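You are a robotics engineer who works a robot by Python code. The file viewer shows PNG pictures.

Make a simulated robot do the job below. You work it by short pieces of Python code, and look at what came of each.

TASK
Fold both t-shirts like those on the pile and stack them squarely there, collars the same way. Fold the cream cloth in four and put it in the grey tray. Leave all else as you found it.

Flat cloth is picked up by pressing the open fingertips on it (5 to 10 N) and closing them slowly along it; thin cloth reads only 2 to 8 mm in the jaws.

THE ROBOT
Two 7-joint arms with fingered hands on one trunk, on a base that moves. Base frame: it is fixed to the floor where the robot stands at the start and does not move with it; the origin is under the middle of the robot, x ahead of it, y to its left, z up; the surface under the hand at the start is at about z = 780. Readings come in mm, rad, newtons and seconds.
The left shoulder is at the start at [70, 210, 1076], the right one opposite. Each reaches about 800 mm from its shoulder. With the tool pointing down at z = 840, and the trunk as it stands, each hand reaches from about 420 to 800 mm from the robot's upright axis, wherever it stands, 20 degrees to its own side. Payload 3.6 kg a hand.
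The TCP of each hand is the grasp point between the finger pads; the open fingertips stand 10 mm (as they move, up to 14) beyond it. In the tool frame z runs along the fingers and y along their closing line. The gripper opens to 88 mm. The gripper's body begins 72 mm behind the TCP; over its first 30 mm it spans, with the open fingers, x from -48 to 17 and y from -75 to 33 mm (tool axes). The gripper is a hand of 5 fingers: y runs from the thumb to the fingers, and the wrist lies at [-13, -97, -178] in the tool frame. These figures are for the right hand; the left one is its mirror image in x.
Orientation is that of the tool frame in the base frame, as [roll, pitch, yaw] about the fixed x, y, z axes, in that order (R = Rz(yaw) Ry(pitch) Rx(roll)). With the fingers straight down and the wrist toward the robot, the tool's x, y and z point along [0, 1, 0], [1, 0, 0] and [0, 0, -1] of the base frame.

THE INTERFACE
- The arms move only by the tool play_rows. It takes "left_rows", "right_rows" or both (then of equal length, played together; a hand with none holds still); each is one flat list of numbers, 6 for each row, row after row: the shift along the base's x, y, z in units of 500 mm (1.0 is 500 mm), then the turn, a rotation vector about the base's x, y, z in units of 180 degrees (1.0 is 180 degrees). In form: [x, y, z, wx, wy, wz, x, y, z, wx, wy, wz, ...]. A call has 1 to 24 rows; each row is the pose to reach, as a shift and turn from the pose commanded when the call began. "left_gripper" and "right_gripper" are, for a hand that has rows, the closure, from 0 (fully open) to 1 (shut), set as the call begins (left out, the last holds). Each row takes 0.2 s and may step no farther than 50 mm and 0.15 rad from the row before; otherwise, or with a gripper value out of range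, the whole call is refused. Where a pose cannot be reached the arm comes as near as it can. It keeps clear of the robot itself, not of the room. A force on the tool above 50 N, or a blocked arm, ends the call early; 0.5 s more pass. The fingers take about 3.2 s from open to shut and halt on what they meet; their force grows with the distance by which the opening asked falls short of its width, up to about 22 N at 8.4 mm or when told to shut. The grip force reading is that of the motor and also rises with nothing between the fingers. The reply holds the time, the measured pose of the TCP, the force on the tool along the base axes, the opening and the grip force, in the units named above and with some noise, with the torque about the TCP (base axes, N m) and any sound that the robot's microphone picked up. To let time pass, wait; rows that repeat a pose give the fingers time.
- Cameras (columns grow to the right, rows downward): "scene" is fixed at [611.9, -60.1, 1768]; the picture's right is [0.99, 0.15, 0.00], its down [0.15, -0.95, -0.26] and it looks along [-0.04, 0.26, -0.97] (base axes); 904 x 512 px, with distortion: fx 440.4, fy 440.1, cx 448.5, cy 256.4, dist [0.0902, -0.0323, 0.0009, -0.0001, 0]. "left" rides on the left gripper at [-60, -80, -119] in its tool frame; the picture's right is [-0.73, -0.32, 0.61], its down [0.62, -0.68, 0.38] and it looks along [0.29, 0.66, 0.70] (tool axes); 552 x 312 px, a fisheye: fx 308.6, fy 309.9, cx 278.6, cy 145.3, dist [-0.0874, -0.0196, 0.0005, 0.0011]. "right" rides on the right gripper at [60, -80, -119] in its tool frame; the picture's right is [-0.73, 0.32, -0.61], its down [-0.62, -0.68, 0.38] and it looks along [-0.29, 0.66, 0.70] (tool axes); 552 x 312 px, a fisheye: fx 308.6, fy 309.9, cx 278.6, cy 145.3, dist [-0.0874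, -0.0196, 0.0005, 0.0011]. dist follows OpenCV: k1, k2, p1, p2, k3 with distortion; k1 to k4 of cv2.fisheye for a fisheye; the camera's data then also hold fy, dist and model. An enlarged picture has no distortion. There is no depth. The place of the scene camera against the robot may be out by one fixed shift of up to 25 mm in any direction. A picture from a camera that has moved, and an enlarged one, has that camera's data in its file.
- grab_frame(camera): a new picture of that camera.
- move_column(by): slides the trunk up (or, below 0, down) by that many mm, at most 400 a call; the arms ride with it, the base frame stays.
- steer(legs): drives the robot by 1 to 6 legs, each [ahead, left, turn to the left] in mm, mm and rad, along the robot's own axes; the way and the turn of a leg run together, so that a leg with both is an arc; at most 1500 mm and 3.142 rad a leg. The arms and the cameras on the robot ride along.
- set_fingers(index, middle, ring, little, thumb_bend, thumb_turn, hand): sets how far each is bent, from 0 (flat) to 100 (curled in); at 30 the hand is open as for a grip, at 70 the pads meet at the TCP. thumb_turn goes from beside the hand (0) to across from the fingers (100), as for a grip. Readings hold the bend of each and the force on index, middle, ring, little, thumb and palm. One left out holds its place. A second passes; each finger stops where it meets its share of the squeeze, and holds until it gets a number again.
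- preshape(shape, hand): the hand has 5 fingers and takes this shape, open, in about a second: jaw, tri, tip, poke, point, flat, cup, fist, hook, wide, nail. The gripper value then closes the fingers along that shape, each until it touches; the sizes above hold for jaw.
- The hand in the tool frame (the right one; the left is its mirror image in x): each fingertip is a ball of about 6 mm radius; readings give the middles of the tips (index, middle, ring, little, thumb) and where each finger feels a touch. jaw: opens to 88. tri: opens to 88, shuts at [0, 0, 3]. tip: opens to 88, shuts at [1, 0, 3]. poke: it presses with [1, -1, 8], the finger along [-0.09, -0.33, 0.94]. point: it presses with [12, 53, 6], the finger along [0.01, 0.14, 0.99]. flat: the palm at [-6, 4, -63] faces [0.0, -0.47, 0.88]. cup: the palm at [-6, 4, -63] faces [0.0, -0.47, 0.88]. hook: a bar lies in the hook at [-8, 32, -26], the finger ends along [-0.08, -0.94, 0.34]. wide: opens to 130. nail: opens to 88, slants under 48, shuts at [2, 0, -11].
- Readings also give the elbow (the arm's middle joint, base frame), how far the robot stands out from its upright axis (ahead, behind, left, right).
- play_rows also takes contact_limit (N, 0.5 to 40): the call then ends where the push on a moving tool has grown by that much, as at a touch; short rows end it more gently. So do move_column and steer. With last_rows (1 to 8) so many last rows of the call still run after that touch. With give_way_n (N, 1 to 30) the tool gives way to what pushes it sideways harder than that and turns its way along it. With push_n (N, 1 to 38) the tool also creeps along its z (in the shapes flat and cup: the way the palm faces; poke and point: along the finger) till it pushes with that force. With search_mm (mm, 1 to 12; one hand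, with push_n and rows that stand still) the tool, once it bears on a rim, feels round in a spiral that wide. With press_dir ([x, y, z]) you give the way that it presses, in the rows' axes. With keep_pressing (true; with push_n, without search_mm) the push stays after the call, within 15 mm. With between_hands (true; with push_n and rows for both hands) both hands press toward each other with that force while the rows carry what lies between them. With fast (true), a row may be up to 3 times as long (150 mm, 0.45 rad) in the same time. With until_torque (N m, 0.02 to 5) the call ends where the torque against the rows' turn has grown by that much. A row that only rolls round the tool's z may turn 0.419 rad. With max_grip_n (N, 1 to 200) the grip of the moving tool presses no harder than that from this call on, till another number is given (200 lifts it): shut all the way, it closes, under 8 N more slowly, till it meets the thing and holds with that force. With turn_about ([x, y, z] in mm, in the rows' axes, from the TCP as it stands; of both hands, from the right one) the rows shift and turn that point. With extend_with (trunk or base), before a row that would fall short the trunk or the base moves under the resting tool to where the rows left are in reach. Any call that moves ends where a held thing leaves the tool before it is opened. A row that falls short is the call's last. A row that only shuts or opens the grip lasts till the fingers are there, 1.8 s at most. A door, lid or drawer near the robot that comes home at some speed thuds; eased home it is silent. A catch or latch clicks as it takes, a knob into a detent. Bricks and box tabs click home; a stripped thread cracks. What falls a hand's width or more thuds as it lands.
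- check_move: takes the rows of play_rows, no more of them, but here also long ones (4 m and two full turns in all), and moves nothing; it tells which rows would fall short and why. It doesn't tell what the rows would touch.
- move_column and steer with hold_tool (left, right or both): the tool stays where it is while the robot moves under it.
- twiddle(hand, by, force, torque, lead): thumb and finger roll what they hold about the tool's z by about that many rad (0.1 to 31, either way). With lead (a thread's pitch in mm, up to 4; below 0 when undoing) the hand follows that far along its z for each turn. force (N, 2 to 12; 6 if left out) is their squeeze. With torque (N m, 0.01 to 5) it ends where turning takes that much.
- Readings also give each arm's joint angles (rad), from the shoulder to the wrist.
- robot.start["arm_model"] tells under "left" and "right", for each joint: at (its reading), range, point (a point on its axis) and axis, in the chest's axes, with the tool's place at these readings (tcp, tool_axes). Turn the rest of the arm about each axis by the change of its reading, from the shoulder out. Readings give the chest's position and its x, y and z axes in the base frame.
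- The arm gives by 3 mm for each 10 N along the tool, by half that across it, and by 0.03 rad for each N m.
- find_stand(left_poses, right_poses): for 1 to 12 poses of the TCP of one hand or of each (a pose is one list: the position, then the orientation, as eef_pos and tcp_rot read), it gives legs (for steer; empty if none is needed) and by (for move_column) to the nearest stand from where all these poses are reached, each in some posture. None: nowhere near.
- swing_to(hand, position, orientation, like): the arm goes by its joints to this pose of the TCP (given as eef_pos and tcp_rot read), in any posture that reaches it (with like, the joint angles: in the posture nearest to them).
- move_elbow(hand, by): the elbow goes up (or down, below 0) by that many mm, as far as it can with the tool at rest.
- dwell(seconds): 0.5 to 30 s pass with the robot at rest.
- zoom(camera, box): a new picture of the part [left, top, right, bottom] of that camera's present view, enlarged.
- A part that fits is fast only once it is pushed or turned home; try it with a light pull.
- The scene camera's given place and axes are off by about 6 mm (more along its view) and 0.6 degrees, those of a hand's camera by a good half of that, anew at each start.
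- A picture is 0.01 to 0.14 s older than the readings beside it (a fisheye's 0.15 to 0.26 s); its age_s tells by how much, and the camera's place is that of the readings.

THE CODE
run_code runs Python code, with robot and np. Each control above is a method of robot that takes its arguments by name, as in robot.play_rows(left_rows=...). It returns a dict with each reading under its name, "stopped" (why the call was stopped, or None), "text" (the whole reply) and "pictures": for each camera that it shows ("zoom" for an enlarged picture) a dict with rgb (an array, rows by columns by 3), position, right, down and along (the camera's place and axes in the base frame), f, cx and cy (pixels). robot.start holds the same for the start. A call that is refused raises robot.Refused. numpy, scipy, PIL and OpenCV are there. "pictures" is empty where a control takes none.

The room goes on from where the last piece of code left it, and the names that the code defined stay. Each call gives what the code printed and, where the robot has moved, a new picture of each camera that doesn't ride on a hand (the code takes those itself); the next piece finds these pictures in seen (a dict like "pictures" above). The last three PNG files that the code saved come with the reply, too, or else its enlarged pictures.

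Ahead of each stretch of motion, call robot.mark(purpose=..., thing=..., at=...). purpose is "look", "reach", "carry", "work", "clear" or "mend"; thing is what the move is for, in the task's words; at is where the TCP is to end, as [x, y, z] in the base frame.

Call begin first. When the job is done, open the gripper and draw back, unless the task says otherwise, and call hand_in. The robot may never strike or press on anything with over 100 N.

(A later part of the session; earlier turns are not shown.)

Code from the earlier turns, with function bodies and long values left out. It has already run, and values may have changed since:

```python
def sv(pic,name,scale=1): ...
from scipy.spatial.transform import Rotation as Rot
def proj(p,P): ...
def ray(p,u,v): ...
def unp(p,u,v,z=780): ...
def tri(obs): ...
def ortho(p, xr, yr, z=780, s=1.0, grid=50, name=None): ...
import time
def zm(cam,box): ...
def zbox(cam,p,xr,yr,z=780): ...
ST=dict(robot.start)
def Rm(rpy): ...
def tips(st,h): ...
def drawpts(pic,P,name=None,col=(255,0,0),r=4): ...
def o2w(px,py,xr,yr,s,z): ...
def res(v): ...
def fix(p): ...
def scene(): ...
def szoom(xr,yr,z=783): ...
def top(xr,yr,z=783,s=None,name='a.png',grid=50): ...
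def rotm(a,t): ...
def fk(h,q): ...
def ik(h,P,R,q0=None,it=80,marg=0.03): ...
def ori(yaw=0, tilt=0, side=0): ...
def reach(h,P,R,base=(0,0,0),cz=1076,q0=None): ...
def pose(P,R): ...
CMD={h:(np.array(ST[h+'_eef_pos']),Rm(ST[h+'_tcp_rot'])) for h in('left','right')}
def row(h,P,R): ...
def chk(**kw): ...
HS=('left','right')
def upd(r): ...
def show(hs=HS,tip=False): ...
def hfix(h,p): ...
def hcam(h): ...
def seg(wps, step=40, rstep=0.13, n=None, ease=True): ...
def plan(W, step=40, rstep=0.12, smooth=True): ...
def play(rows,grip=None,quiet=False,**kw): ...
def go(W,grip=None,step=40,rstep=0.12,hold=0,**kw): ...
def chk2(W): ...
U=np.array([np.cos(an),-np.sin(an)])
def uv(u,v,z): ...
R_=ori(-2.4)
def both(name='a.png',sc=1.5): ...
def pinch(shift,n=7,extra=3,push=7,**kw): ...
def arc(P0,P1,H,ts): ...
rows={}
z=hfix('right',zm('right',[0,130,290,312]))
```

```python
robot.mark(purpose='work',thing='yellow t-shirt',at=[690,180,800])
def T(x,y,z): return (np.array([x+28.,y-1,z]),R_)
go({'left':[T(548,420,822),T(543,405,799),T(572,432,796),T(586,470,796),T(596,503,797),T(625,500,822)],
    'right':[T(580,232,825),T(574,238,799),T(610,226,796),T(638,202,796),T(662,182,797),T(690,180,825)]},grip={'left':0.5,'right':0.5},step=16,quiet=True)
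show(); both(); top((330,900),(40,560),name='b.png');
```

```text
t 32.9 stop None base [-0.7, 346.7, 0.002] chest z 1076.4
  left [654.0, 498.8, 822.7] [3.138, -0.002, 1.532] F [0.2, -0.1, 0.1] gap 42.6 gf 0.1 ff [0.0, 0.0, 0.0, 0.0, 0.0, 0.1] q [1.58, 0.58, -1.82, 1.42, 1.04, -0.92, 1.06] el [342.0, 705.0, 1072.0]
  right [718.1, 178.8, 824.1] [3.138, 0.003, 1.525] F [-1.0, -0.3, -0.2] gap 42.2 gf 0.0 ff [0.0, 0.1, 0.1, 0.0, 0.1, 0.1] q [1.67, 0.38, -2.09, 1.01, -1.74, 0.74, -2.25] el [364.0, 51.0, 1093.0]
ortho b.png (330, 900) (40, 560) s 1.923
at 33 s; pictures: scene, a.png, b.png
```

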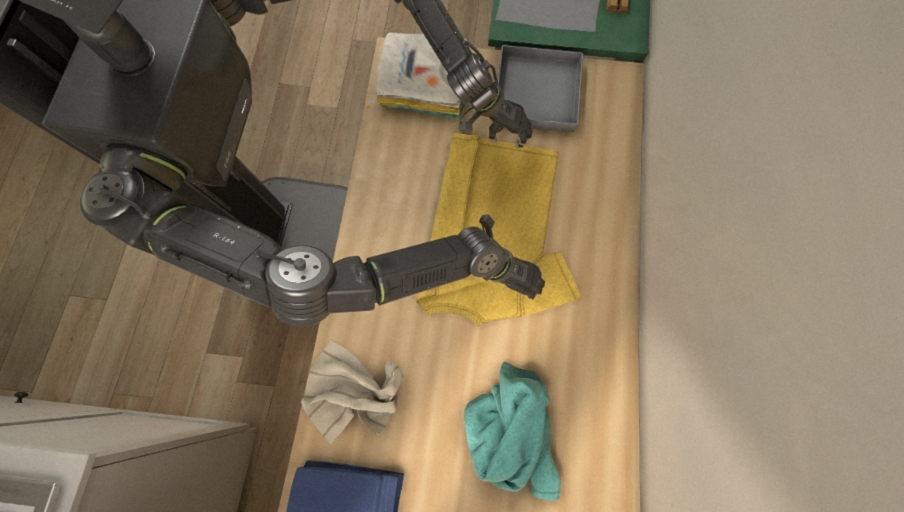

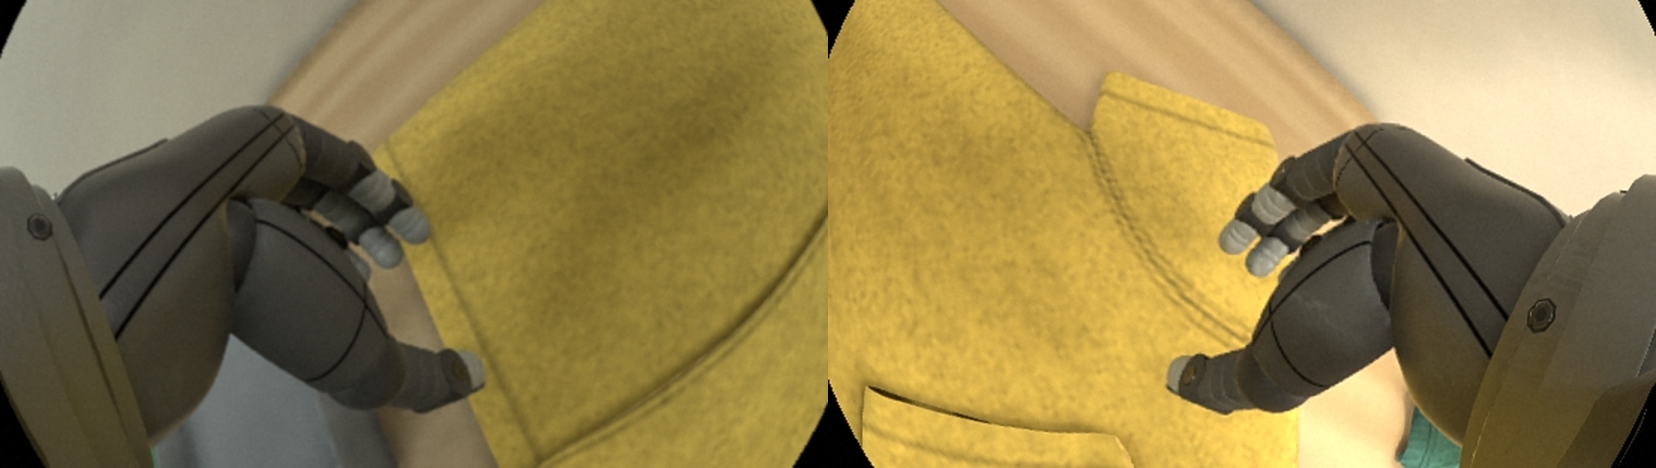

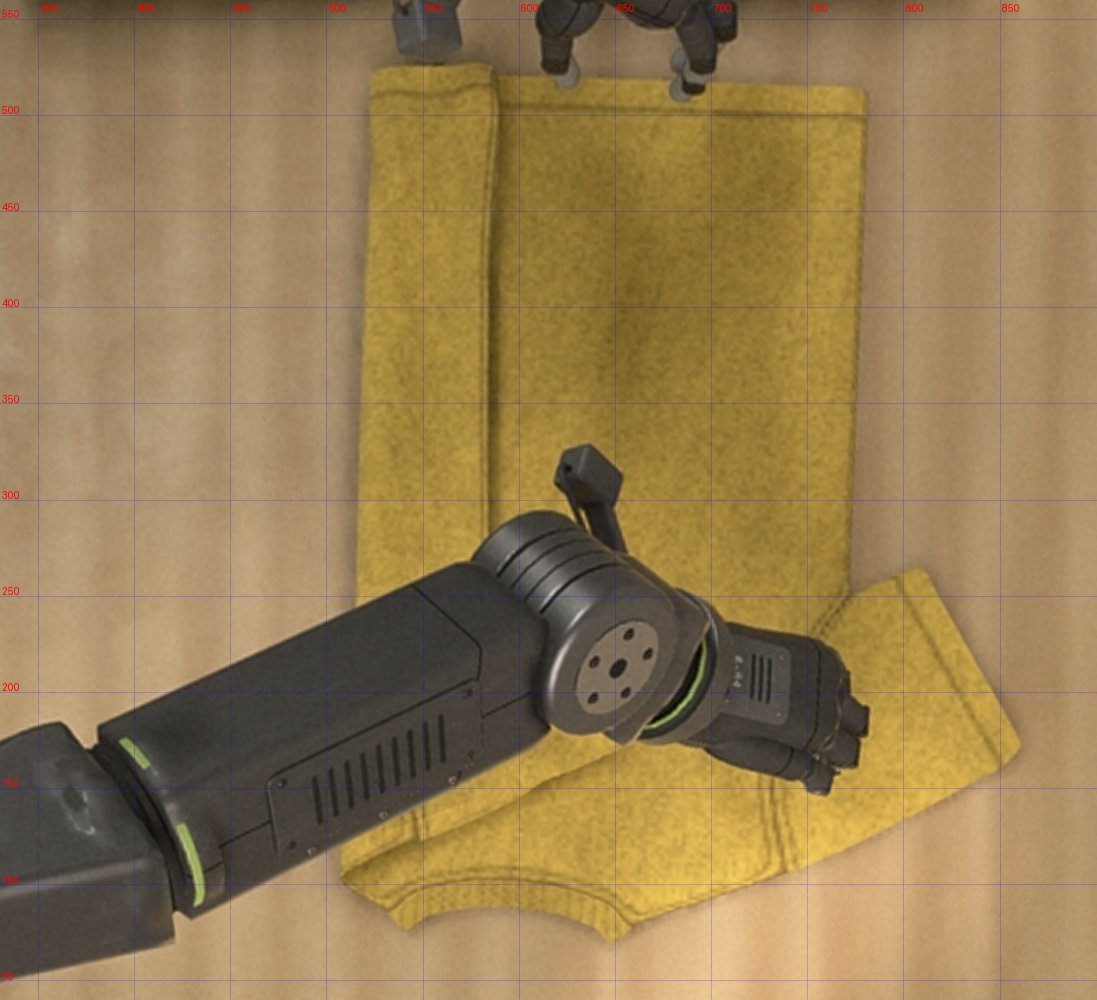

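```python
robot.mark(purpose='reach',thing='yellow t-shirt',at=[806,192,792])
t0=ST['t']; r=upd(robot.steer(legs=[[50,0,0]])); print(r['t']-t0,r['stopped']); show()
W={'left':[(np.array([750,497,815.]),R_),(np.array([754.5,497,795.]),R_)],'right':[(np.array([802,192,815.]),R_),(np.array([806,192,795.]),R_)]}
chk2(plan(W,step=25))
```

```text
1.3999999999999986 None
t 34.3 stop None base [50.8, 352.5, -0.004] chest z 1076.4
  left [704.0, 499.1, 820.6] [3.14, -0.002, 1.532] F [-0.6, -0.7, 0.5] gap 42.6 gf 0.1 ff [0.0, 0.1, 0.1, 0.0, 0.0, 0.0] q [1.58, 0.58, -1.82, 1.42, 1.03, -0.92, 1.06] el [391.0, 706.0, 1071.0]
  right [768.6, 179.1, 822.8] [3.14, 0.004, 1.527] F [-0.4, 0.1, 0.2] gap 42.2 gf 0.0 ff [0.1, 0.0, 0.0, 0.0, 0.0, 0.0] q [1.67, 0.38, -2.09, 1.0, -1.75, 0.73, -2.25] el [414.0, 51.0, 1092.0]
every row is in reach
at 34 s; pictures: scene
```

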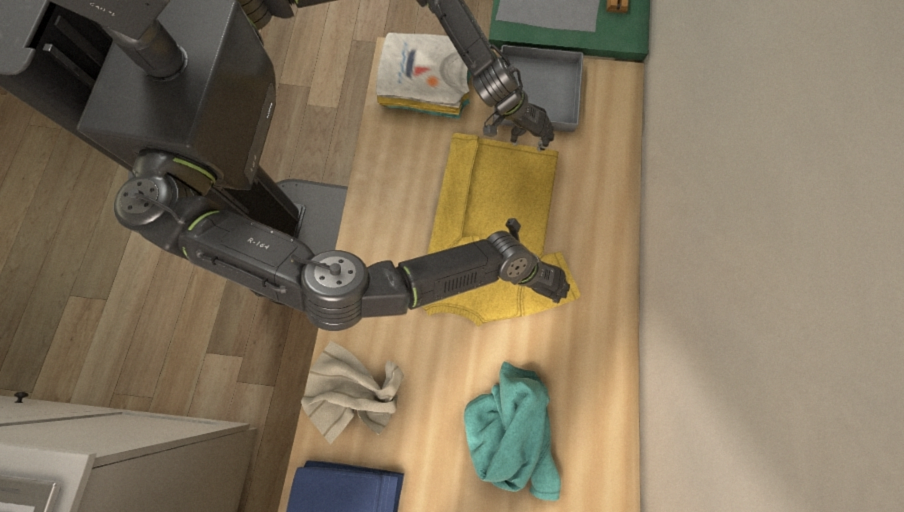

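```python
def press(hs,n=5,f=7): return play({h:[CMD[h]]*n for h in hs},push_n=f,quiet=True)
W={'left':[(np.array([746,494,812.]),R_),(np.array([754,492,793.]),R_)],'right':[(np.array([800,190,812.]),R_),(np.array([806,192,793.]),R_)]}
go(W,grip={'left':0.62,'right':0.6},step=20,quiet=True); press(HS); show(tip=True); both('a.png')
if min(ST[h+'_ft_force'][2] for h in HS)>4.5:
    robot.mark(purpose='work',thing='yellow t-shirt',at=[791,192,791])
    pinch({'left':np.r_[-U*14,0],'right':np.r_[-U*15,0]},n=5); show(tip=True); both('b.png'); top((330,900),(40,560),name='c.png');
```

```text
t 37.9 stop None base [50.8, 352.5, -0.004] chest z 1076.5
  left [751.6, 491.5, 791.1] [3.138, -0.002, 1.532] F [0.5, -0.1, 9.0] gap 32.5 gf 0.2 ff [0.0, 0.0, 0.0, 0.0, 0.0, 0.1] q [1.48, 0.4, -1.78, 1.05, 1.12, -0.82, 0.86] el [411.0, 655.0, 1043.0]
    tips [[772.9, 485.4, 787.9], [775.4, 499.9, 788.5], [775.4, 513.5, 790.6], [778.1, 526.1, 801.0], [728.4, 492.4, 787.3]]
  right [806.0, 192.3, 792.1] [3.135, 0.003, 1.527] F [1.1, 0.2, 7.1] gap 35.2 gf 0.0 ff [0.0, 0.0, 0.0, 0.0, 0.1, 0.1] q [1.46, 0.11, -1.95, 0.41, -1.55, 0.72, -2.66] el [424.0, 133.0, 1033.0]
    tips [[828.7, 195.9, 789.2], [829.7, 181.2, 789.5], [828.2, 167.6, 792.8], [830.8, 155.2, 802.1], [783.1, 193.4, 790.0]]
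t 40.1 stop None base [50.8, 352.5, -0.004] chest z 1076.5
  left [738.2, 491.6, 792.1] [3.135, -0.002, 1.532] F [0.7, -0.2, 8.6] gap 0.0 gf 22.0 ff [0.0, 0.1, 0.1, 0.0, 0.0, 0.1] q [1.48, 0.45, -1.79, 1.15, 1.07, -0.84, 0.94] el [406.0, 668.1, 1045.0]
    tips [[741.6, 485.4, 788.2], [740.4, 498.8, 787.5], [737.7, 515.2, 790.7], [739.8, 527.2, 802.4], [730.1, 491.6, 788.4]]
  right [789.8, 192.8, 792.6] [3.135, 0.003, 1.527] F [-0.8, 0.3, 7.4] gap 0.0 gf 21.9 ff [0.0, 0.1, 0.0, 0.1, 0.0, 0.1] q [1.54, 0.23, -2.03, 0.7, -1.66, 0.7, -2.42] el [423.0, 96.0, 1053.0]
    tips [[791.5, 201.3, 789.2], [788.9, 182.1, 789.2], [788.1, 169.9, 791.1], [788.9, 157.4, 803.2], [784.3, 193.2, 788.6]]
ortho c.png (330, 900) (40, 560) s 1.923
at 41 s; pictures: scene, a.png, b.png, c.png
```

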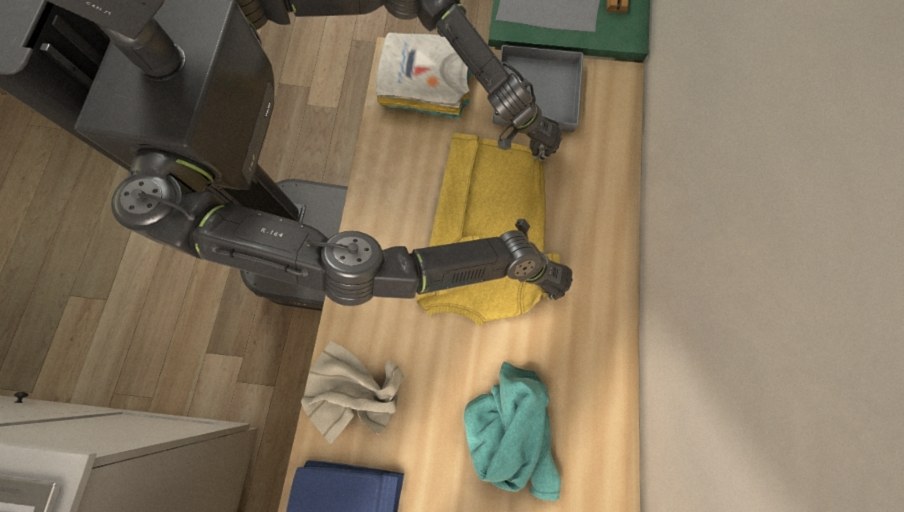

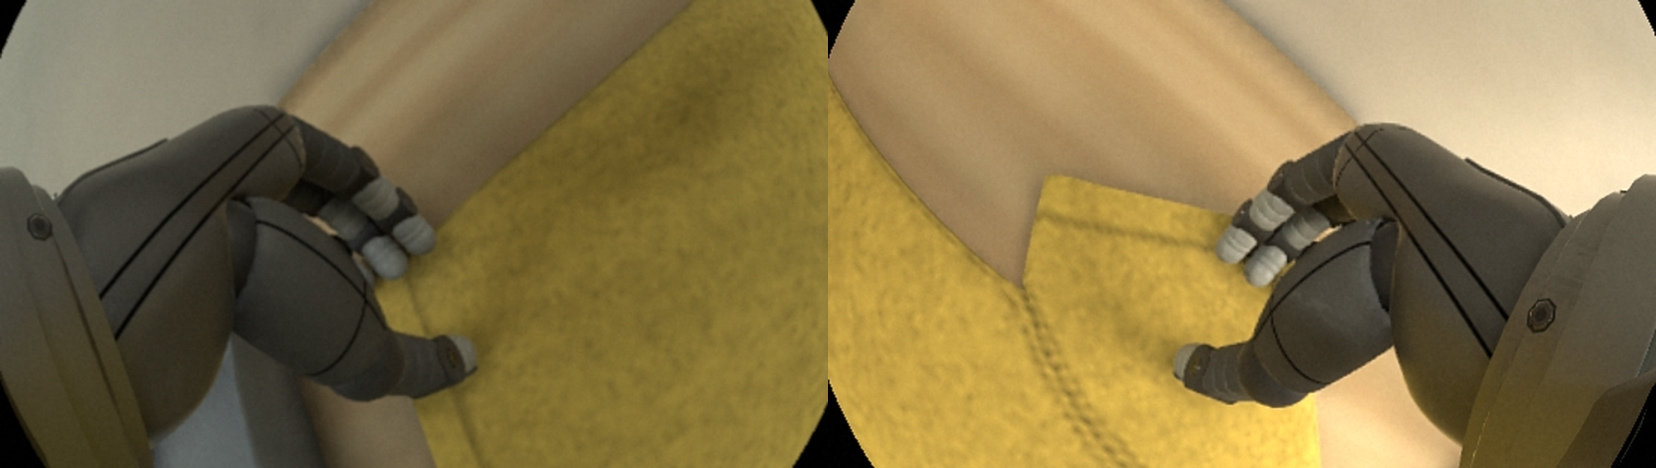

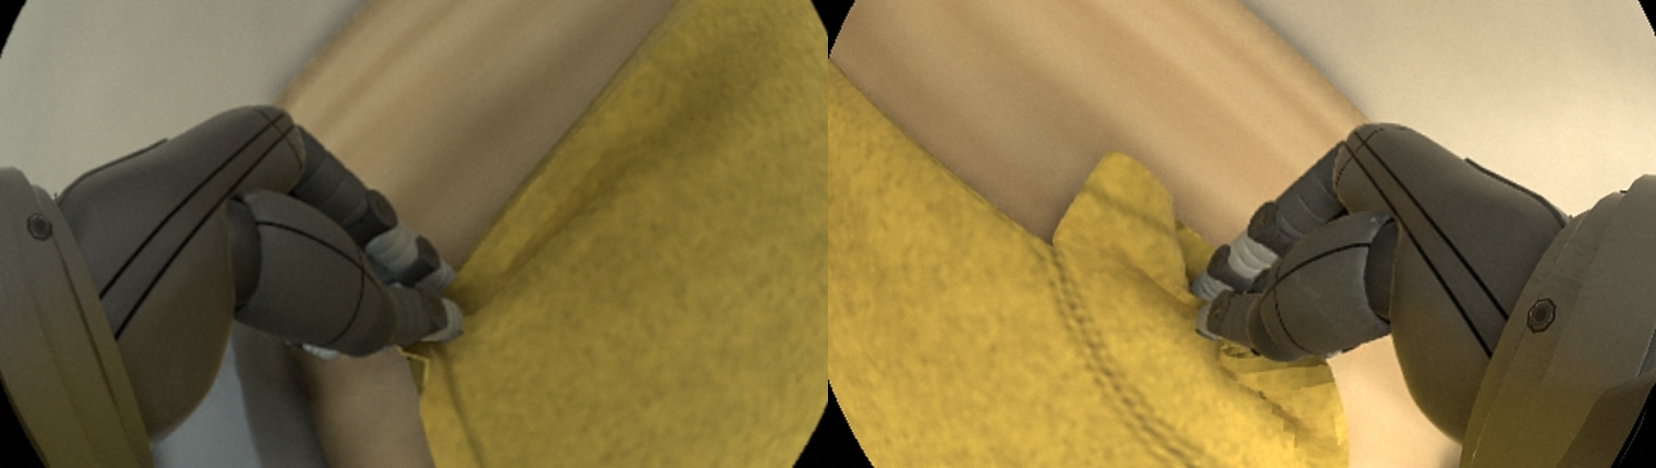

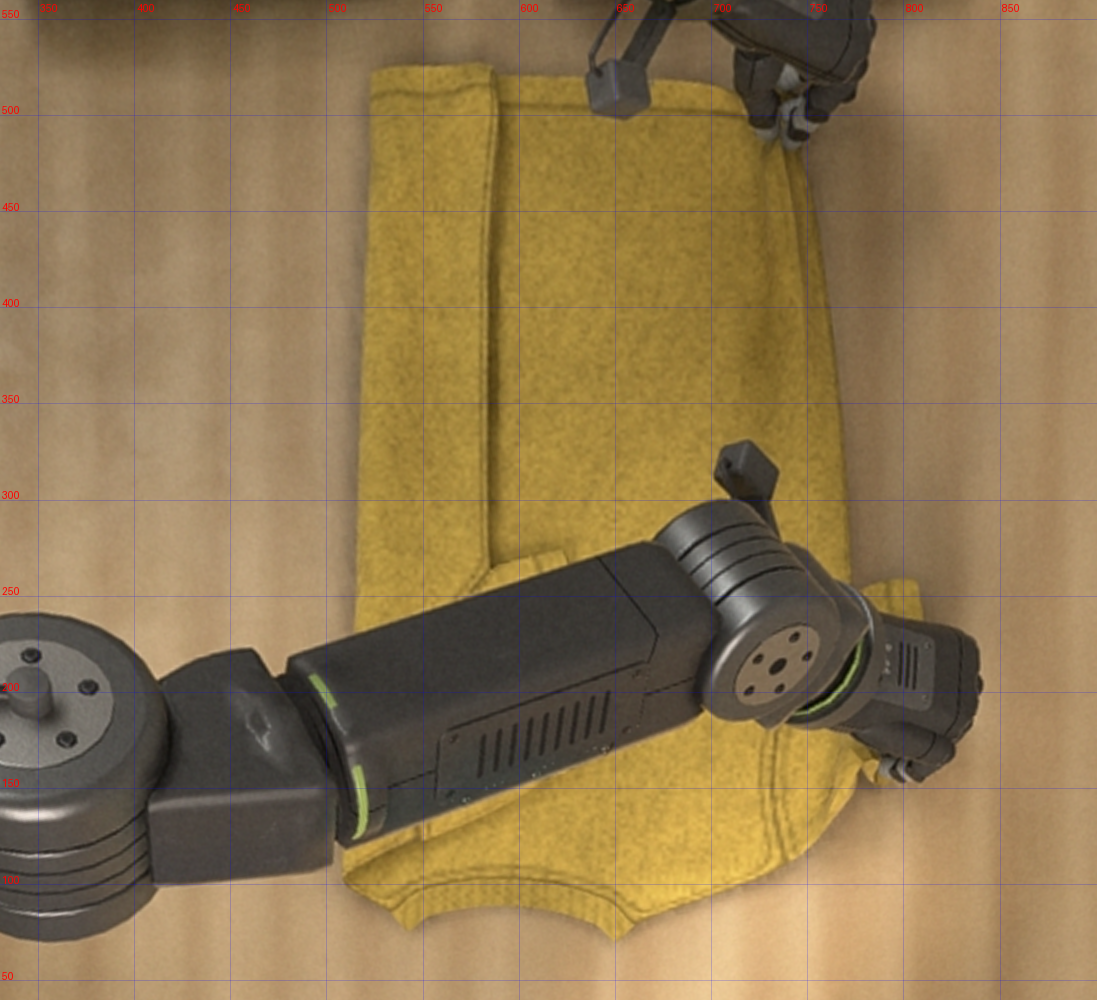

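```python
O=np.array([596.5,70])
AL=(CMD['left'][0].copy(),uv(66,427,799),27); AR=(CMD['right'][0].copy(),uv(27,130,803),70)
robot.mark(purpose='work',thing='yellow t-shirt',at=list(AR[1]))
ts=np.linspace(0,1,15)[1:]
rows={'left':[(p,R_) for p in arc(*AL,ts)],'right':[(p,R_) for p in arc(*AR,ts)]}
play(rows,quiet=True); show(); both(); top((330,900),(40,560),name='b.png');
```

```text
t 43.9 stop None base [50.8, 352.5, -0.004] chest z 1077.1
  left [680.4, 494.1, 796.7] [3.142, 0.002, 1.522] F [0.9, -1.5, 3.5] gap 0.0 gf 22.2 ff [0.0, 0.0, 0.1, 0.1, 0.0, 0.0] q [1.51, 0.61, -1.81, 1.51, 0.94, -0.93, 1.13] el [386.0, 714.0, 1055.0]
  right [628.4, 198.5, 800.2] [-3.138, -0.004, 1.525] F [0.0, 0.2, 2.4] gap 0.0 gf 21.5 ff [0.0, 0.0, 0.0, 0.1, 0.0, 0.0] q [1.8, 0.62, -2.19, 1.77, -2.23, 0.9, -1.59] el [379.0, -20.0, 1119.0]
ortho b.png (330, 900) (40, 560) s 1.923
at 44 s; pictures: scene, a.png, b.png
```

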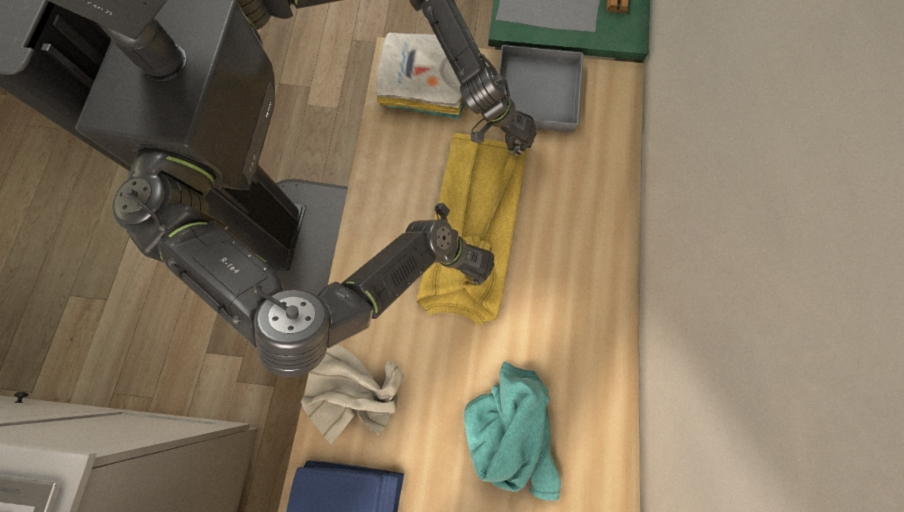

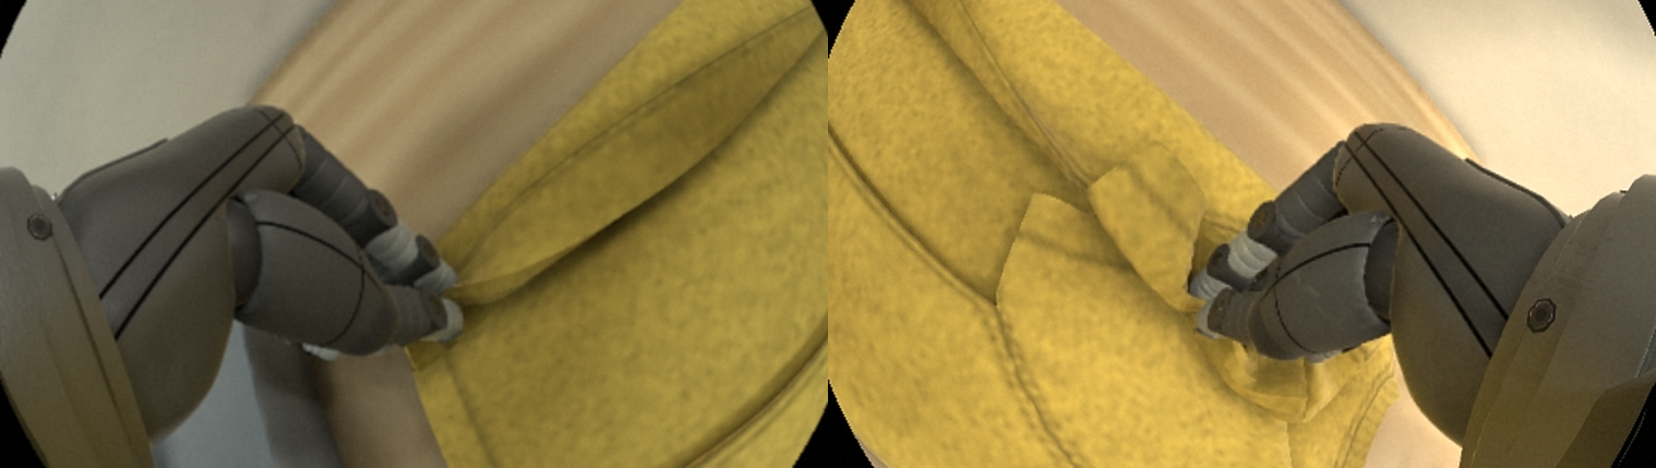

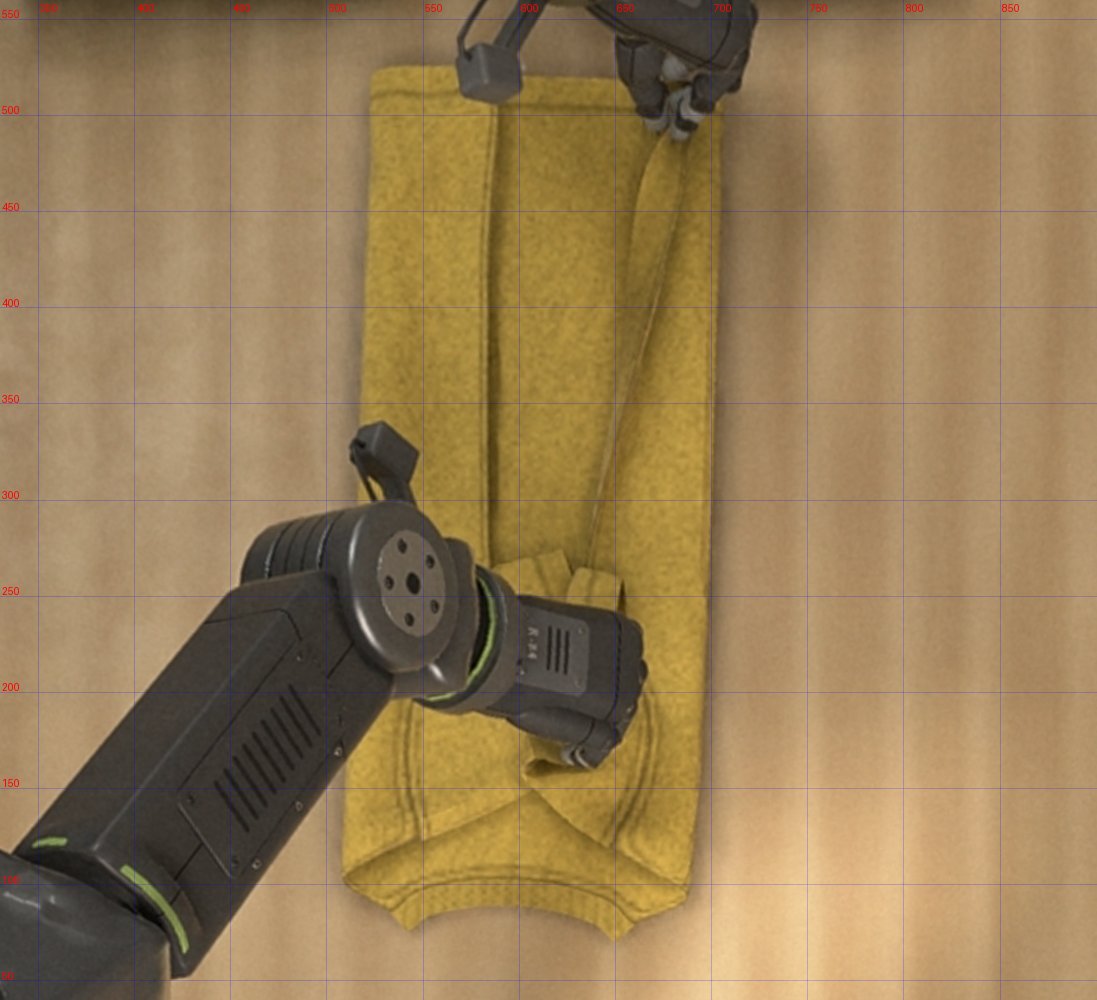

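```python
robot.mark(purpose='clear',thing='yellow t-shirt',at=[650,235,830])
R_t=ori(-2.4,-10)
pl,pr=CMD['left'][0],CMD['right'][0]
rows={'left':[(pl+[0,0,z],R_) for z in(0,1,3,8)],'right':[(pr+[0,0,z],R_) for z in(0,1,3,8)]}
play(rows,grip={'left':0.66,'right':0.66},quiet=True)
go({'left':[(pl+[-2,-10,28],R_),(np.array([668,385,822.]),R_t)],'right':[(pr+[0,3,30],R_),(np.array([655,240,830.]),R_t)]},step=25,quiet=True)
show(tip=True); both(); top((450,750),(40,560),name='b.png');
z=hfix('right',zm('right',[150,100,420,312])); ortho(z,(540,720),(100,320),z=792,s=4,grid=20,name='c.png');
```

```text
t 47.2 stop None base [50.8, 352.5, -0.004] chest z 1079.2
  left [667.9, 385.4, 821.8] [-2.962, 0.005, 1.53] F [0.5, 2.7, -0.7] gap 31.5 gf 0.1 ff [0.0, 0.0, 0.0, 0.1, 0.0, 0.1] q [1.54, 0.31, -1.73, 1.3, 1.18, -1.14, 1.08] el [420.0, 626.0, 1066.0]
    tips [[688.0, 379.6, 815.1], [688.2, 395.0, 814.5], [689.5, 406.8, 817.4], [694.0, 420.7, 827.5], [645.9, 386.5, 823.6]]
  right [655.2, 240.6, 831.1] [-2.974, -0.005, 1.535] F [-1.2, -3.4, 0.6] gap 30.9 gf 0.1 ff [0.0, 0.1, 0.0, 0.0, 0.0, 0.0] q [1.8, 0.46, -2.1, 1.5, -1.8, 0.94, -1.92] el [401.0, 28.0, 1131.0]
    tips [[674.9, 244.8, 824.2], [675.1, 231.3, 824.2], [674.1, 216.6, 827.1], [679.1, 202.9, 838.4], [633.6, 242.1, 832.0]]
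ortho b.png (450, 750) (40, 560) s 1.923
at 47 s; pictures: scene, a.png, b.png, c.png
```

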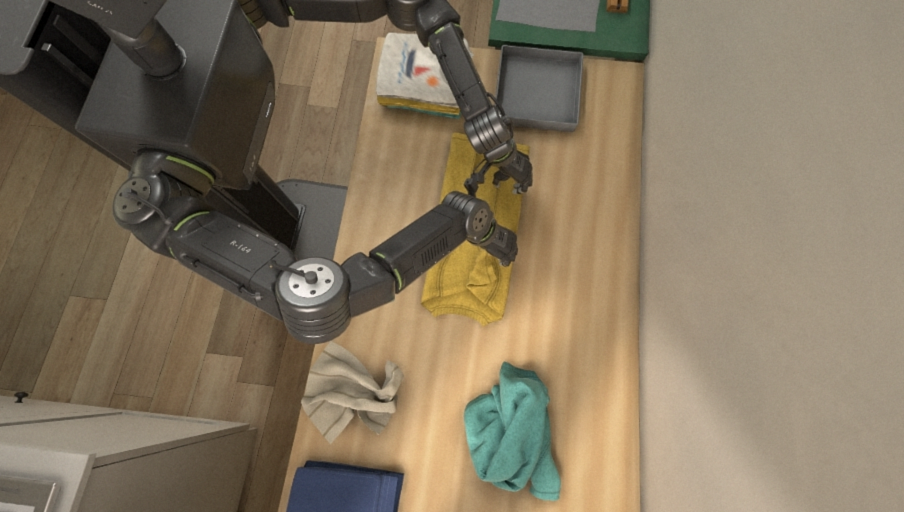

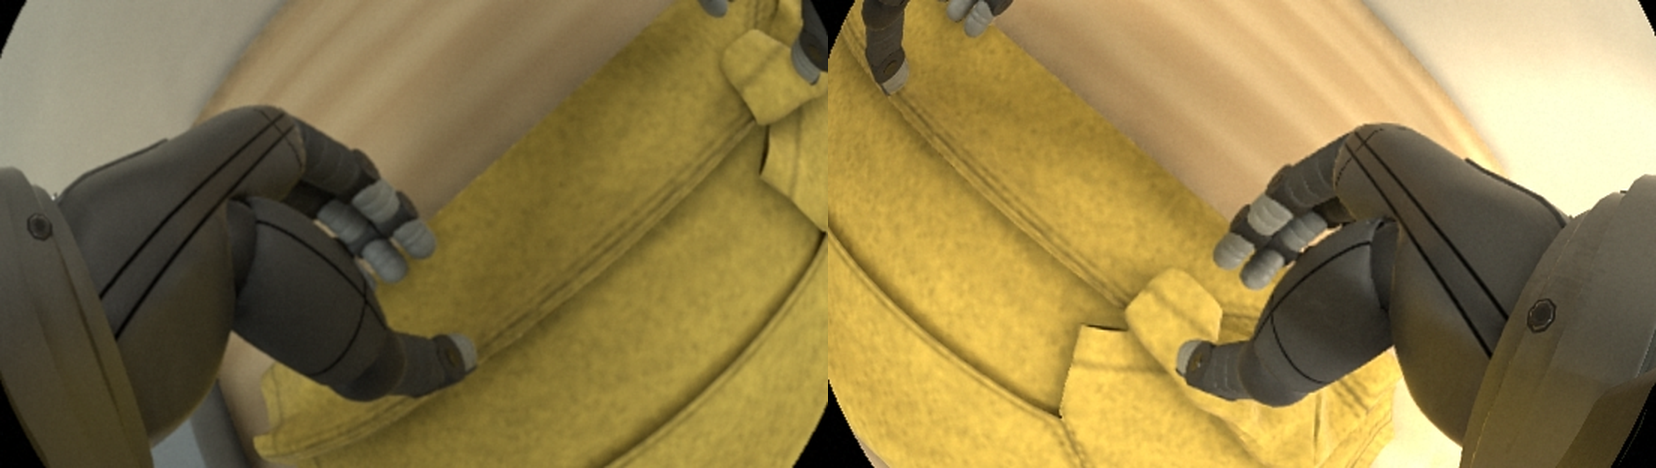

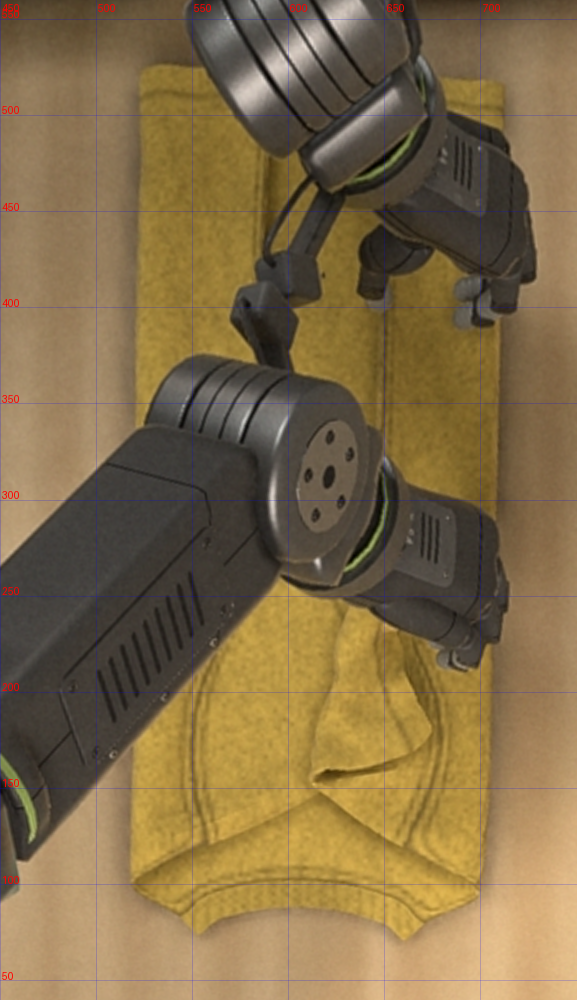

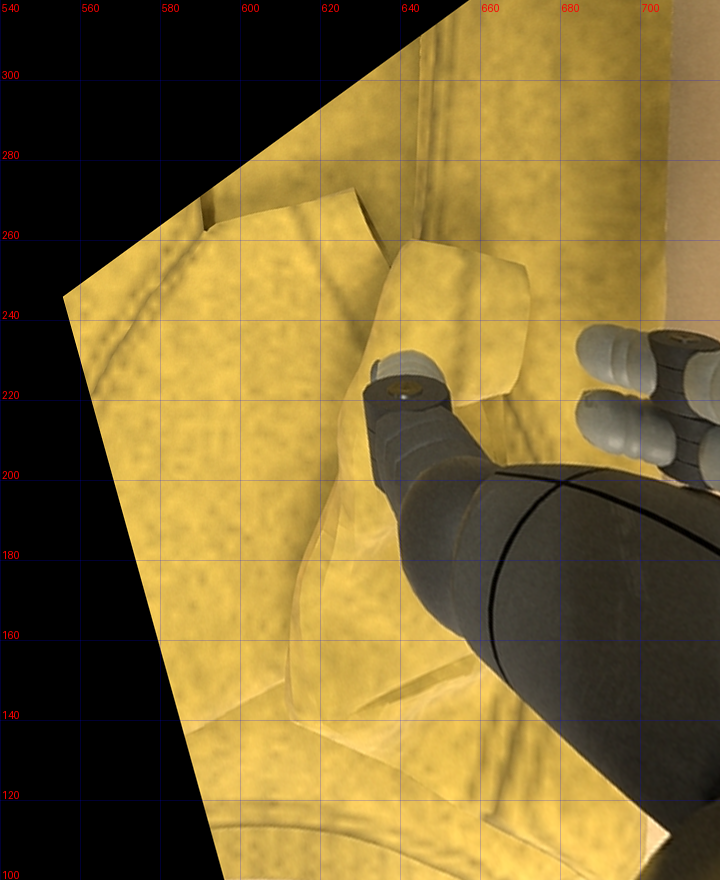

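```python
robot.mark(purpose='work',thing='yellow t-shirt',at=[535,190,803])
def F(x,y,z): return (np.array([x-20.,y,z]),R_t)
go({'left':[F(680,415,818),F(672,430,801),F(652,450,800),F(640,472,800),F(634,492,801),F(625,495,830)],
    'right':[F(682,246,822),F(680,250,803),F(640,240,803),F(600,212,803),F(562,192,804),F(545,185,835)]},step=16,quiet=True)
show(); both(); top((450,750),(40,560),name='b.png');
```

```text
t 50.5 stop None base [50.8, 352.5, -0.004] chest z 1076.3
  left [605.2, 494.9, 829.8] [-2.969, -0.005, 1.53] F [-0.2, -0.5, 0.1] gap 31.5 gf 0.0 ff [0.0, 0.0, 0.1, 0.0, 0.1, 0.0] q [1.6, 0.72, -1.78, 1.76, 1.12, -1.16, 1.13] el [369.0, 742.0, 1078.0]
  right [524.9, 184.4, 834.0] [-2.965, 0.007, 1.521] F [0.1, -1.2, -0.1] gap 30.8 gf 0.1 ff [0.0, 0.0, 0.0, 0.1, 0.1, 0.1] q [1.92, 0.82, -2.16, 2.12, -2.04, 1.09, -1.65] el [339.0, -66.0, 1140.0]
ortho b.png (450, 750) (40, 560) s 1.923
at 51 s; pictures: scene, a.png, b.png
```

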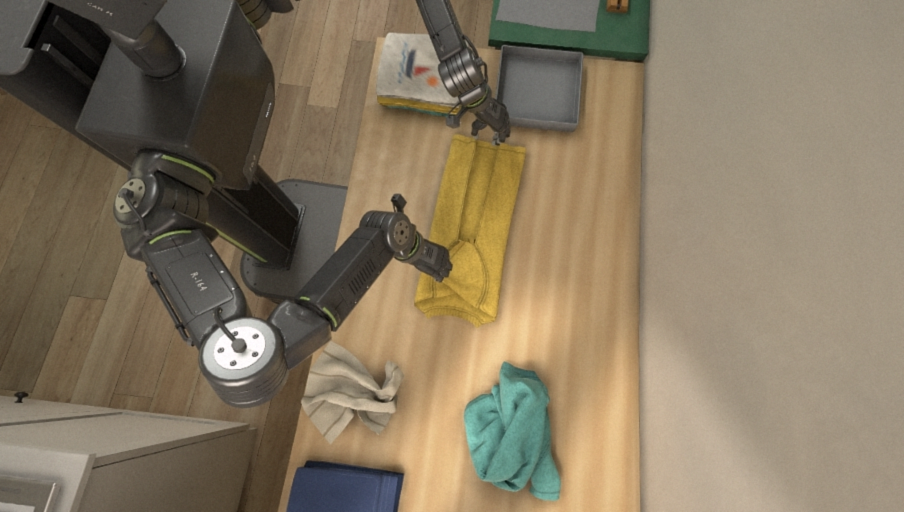

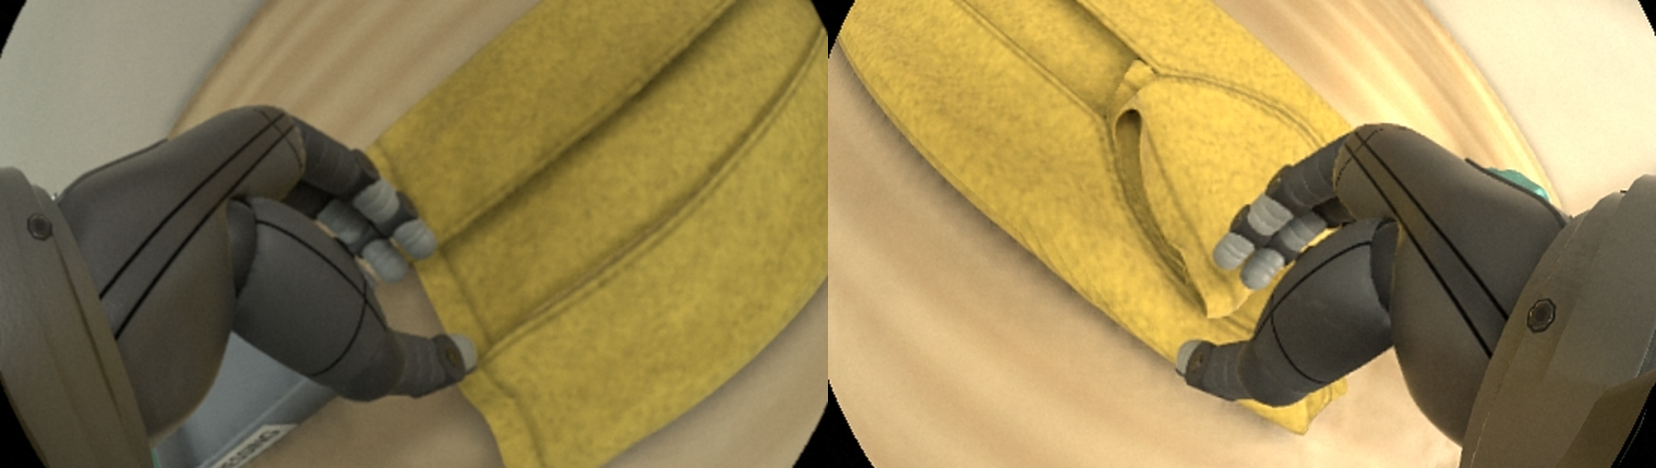

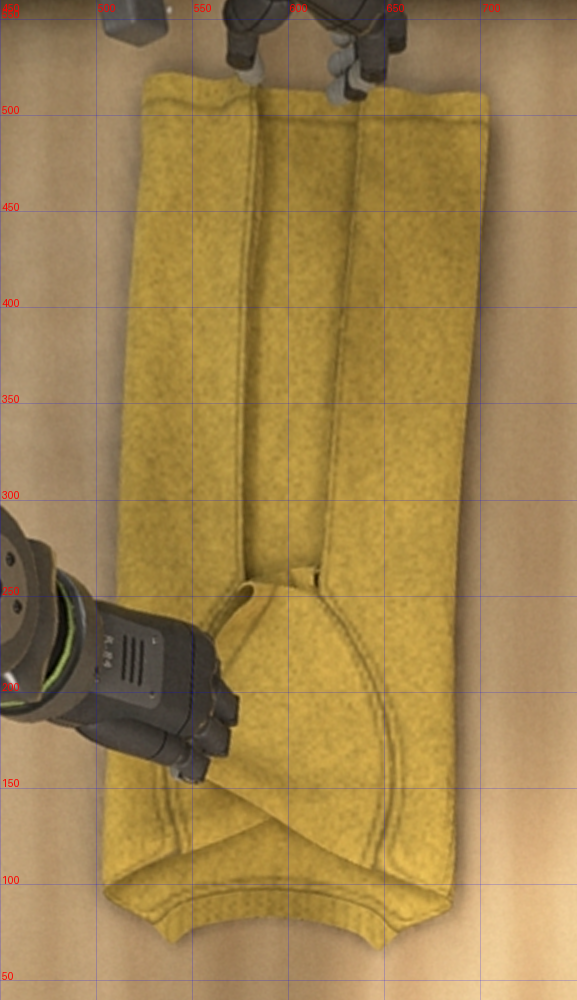

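```python
rng=np.random.default_rng(0)
def fkq(h,q): return fk(h,q)
def toloc(P,R,base,cz):
    Rb=Rot.from_euler('z',base[2]).as_matrix(); return Rb.T@(np.array(P,float)-[base[0],base[1],cz])-[5,0,0],Rb.T@R
def elbow_ok(h,q):
    _,_,_,pt=fk(h,q); s=1 if h=='left' else -1
    return pt[3][1]*s>170 or pt[3][0]>230
def seeds(h):
    q=np.array([1.5,0.7,-1.8,1.6,0.9,-1.0,1.3]); out=[]
    for q3 in(-1.2,-1.8,-2.3):
        for q7 in(1.3,-0.5,2.7):
            a=q.copy(); a[2]=q3; a[6]=q7; out.append(a)
            b=a.copy(); b[4]-=np.pi; b[5]*=-1; b[6]=(q7+2*np.pi)%(2*np.pi)-np.pi; out.append(b)
    return out
def feas(h,poses,base,cz,q0s=None,marg=0.05):
    for q0 in (q0s if q0s is not None else seeds(h)):
        q=q0; ok=True; Q=[]
        for P,R in poses:
            q,e,er=ik(h,*toloc(P,R,base,cz),q,it=50,marg=marg)
            if e>2 or er>0.02: ok=False;break
            Q.append(q)
        if ok: return Q
    return None
import itertools
t0=time.time()
pk={'left':[([535,280,790],ori(80)),([535,230,1020],ori(80))],'right':[([678,274,790],ori(95)),([678,224,1020],ori(95))]}
for hd in(30,45,60):
  for cz in(1150,1280):
    s=''
    for by in(-50,50,150,250):
        s+=' y%d:'%by+''.join(h[0].upper() if feas(h,pk[h],(20,by,np.radians(hd)),cz,seeds(h)[::2][:5]+seeds(h)[1::2][:5]) else '.' for h in HS)
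    print(hd,cz,s,round(time.time()-t0))
```

```text
30 1150  y-50:L. y50:.. y150:.R y250:.R 1
30 1280  y-50:.. y50:.. y150:.. y250:.R 3
45 1150  y-50:.. y50:.R y150:.R y250:.R 4
45 1280  y-50:.. y50:.. y150:.R y250:.R 5
60 1150  y-50:.R y50:.R y150:.R y250:.R 6
60 1280  y-50:.. y50:.R y150:.R y250:.R 6
at 51 s; pictures: none, as the robot has not moved
```

```python
def Rz2(a): a=np.radians(a); return np.array([[np.cos(a),-np.sin(a)],[np.sin(a),np.cos(a)]])
C0=np.array([604.,292]); ax0=87.4
def swivel(Cf,axf,ptL,ptR,yL,yR,n=10,z=794):
    out={'left':[],'right':[]}
    for t in np.linspace(0,1,n+1):
        C=C0+(np.array(Cf)-C0)*t; a=ax0+(axf-ax0)*t
        for h,pt,yy in(('left',ptL,yL),('right',ptR,yR)):
            out[h].append((np.r_[C+Rz2(a)@np.array(pt),z],ori(yy[0]+(yy[1]-yy[0])*t)))
    return out
base=(50.8,352.5,0)
for cz in(1076,1150):
 for Cf in((560,320),(560,370)):
  for yL,yR in(((25,-60),(55,-30)),((35,-50),(45,-40)),((15,-45),(35,-25)),((0,-30),(20,-10))):
    S=swivel(Cf,2,(160,-40),(-135,40),yL,yR)
    res_=[feas(h,S[h],base,cz,[ST[h+'_joint angles']],0.03) for h in HS]
    print(cz,Cf,yL,yR,[r is not None for r in res_])
```

```text
1076 (560, 320) (25, -60) (55, -30) [True, False]
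1076 (560, 320) (35, -50) (45, -40) [True, True]
1076 (560, 320) (15, -45) (35, -25) [True, True]
1076 (560, 320) (0, -30) (20, -10) [True, True]
1076 (560, 370) (25, -60) (55, -30) [True, False]
1076 (560, 370) (35, -50) (45, -40) [True, True]
1076 (560, 370) (15, -45) (35, -25) [True, True]
1076 (560, 370) (0, -30) (20, -10) [True, True]
1150 (560, 320) (25, -60) (55, -30) [False, False]
1150 (560, 320) (35, -50) (45, -40) [False, True]
1150 (560, 320) (15, -45) (35, -25) [True, True]
1150 (560, 320) (0, -30) (20, -10) [True, True]
1150 (560, 370) (25, -60) (55, -30) [False, False]
1150 (560, 370) (35, -50) (45, -40) [True, True]
1150 (560, 370) (15, -45) (35, -25) [True, True]
1150 (560, 370) (0, -30) (20, -10) [True, True]
at 51 s; pictures: none, as the robot has not moved
```

```python
S=swivel((560,345),2,(160,-40),(-135,40),(35,-50),(45,-40),n=18,z=795)
up=lambda w,dz:(w[0]+[0,0,dz],w[1])
W={h:[up(S[h][0],35),up(S[h][0],5)] for h in HS}
rows=plan(W); print(len(rows['left']))
chk2({h:W[h]+S[h][1:] for h in HS})
print(S['left'][0][0],S['right'][0][0],S['left'][-1][0],S['right'][-1][0])
```

```text
8
every row is in reach
[651.217 450.021 795.   ] [557.917 158.953 795.   ] [721.299 310.608 795.   ] [423.686 380.264 795.   ]
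at 51 s; pictures: scene
```

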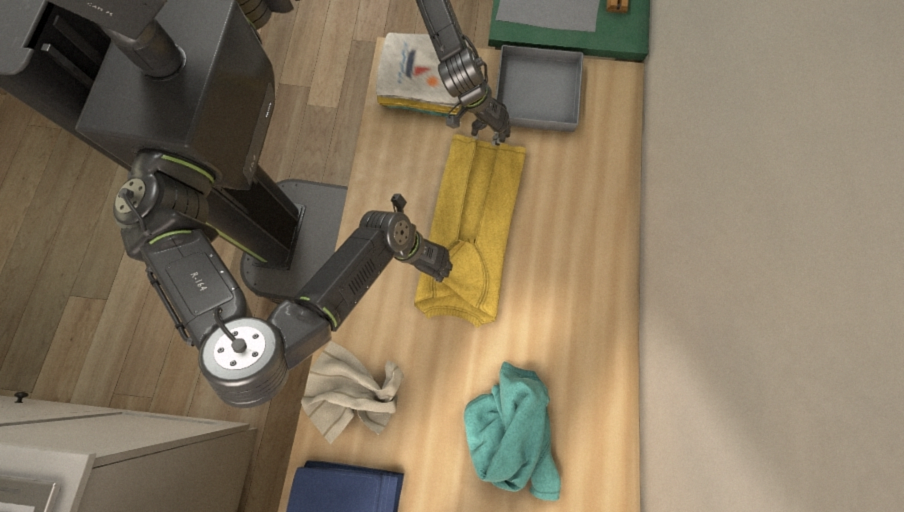

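```python
S=swivel((560,345),2,(160,-48),(-135,40),(35,-50),(45,-40),n=21,z=795)
robot.mark(purpose='reach',thing='yellow t-shirt',at=list(S['left'][0][0]))
go({h:[up(S[h][0],32),up(S[h][0],2)] for h in HS},grip={'left':0.55,'right':0.55},quiet=True); press(HS,4,5); show(tip=True)
robot.mark(purpose='work',thing='yellow t-shirt',at=list(S['left'][-1][0]))
def atz(rows): return {h:[(np.r_[P[:2],CMD[h][0][2]],R) for P,R in v] for h,v in rows.items()}
play(atz({h:S[h][1:8] for h in HS}),push_n=5,quiet=True); show(); both(); top((300,900),(30,580),name='b.png');
```

```text
t 54.8 stop None base [50.8, 352.5, -0.004] chest z 1077.2
  left [658.8, 450.4, 793.2] [3.138, -0.003, 2.183] F [-0.2, -0.6, 3.9] gap 39.6 gf 0.0 ff [0.0, 0.0, 0.1, 0.2, 0.0, 0.0] q [1.72, 0.26, -2.15, 1.44, 1.13, -1.24, 1.97] el [421.0, 617.0, 1108.0]
    tips [[681.5, 460.2, 790.9], [673.7, 471.7, 791.3], [667.2, 483.8, 793.4], [660.6, 496.6, 803.4], [637.1, 435.5, 791.0]]
  right [558.0, 158.6, 795.8] [3.135, 0.0, 2.356] F [-0.5, -0.6, 2.4] gap 39.9 gf 0.0 ff [0.0, 0.1, 0.0, 0.1, 0.0, 0.0] q [1.8, 0.98, -2.21, 1.91, -1.73, 0.46, -2.94] el [307.0, -102.0, 1104.0]
    tips [[572.4, 180.7, 793.5], [584.5, 171.1, 792.7], [592.1, 161.1, 795.7], [603.6, 153.1, 807.6], [539.6, 139.2, 793.2]]
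t 57.0 stop None base [50.8, 352.5, -0.004] chest z 1077.2
  left [713.3, 422.1, 793.1] [3.138, 0.002, 1.689] F [-1.0, 1.0, 4.4] gap 40.0 gf 0.1 ff [0.0, 0.0, 0.0, 0.0, 0.1, 0.1] q [1.66, 0.25, -2.1, 1.22, 1.12, -0.88, 1.41] el [423.0, 613.0, 1089.0]
  right [485.9, 214.5, 795.5] [-3.138, 0.004, 1.866] F [1.0, -2.4, 6.0] gap 39.3 gf 0.1 ff [0.0, 0.0, 0.0, 0.0, 0.0, 0.0] q [1.6, 0.94, -2.0, 2.3, -2.51, 1.05, -1.75] el [323.0, -91.0, 1071.0]
ortho b.png (300, 900) (30, 580) s 1.818
at 58 s; pictures: scene, a.png, b.png
```

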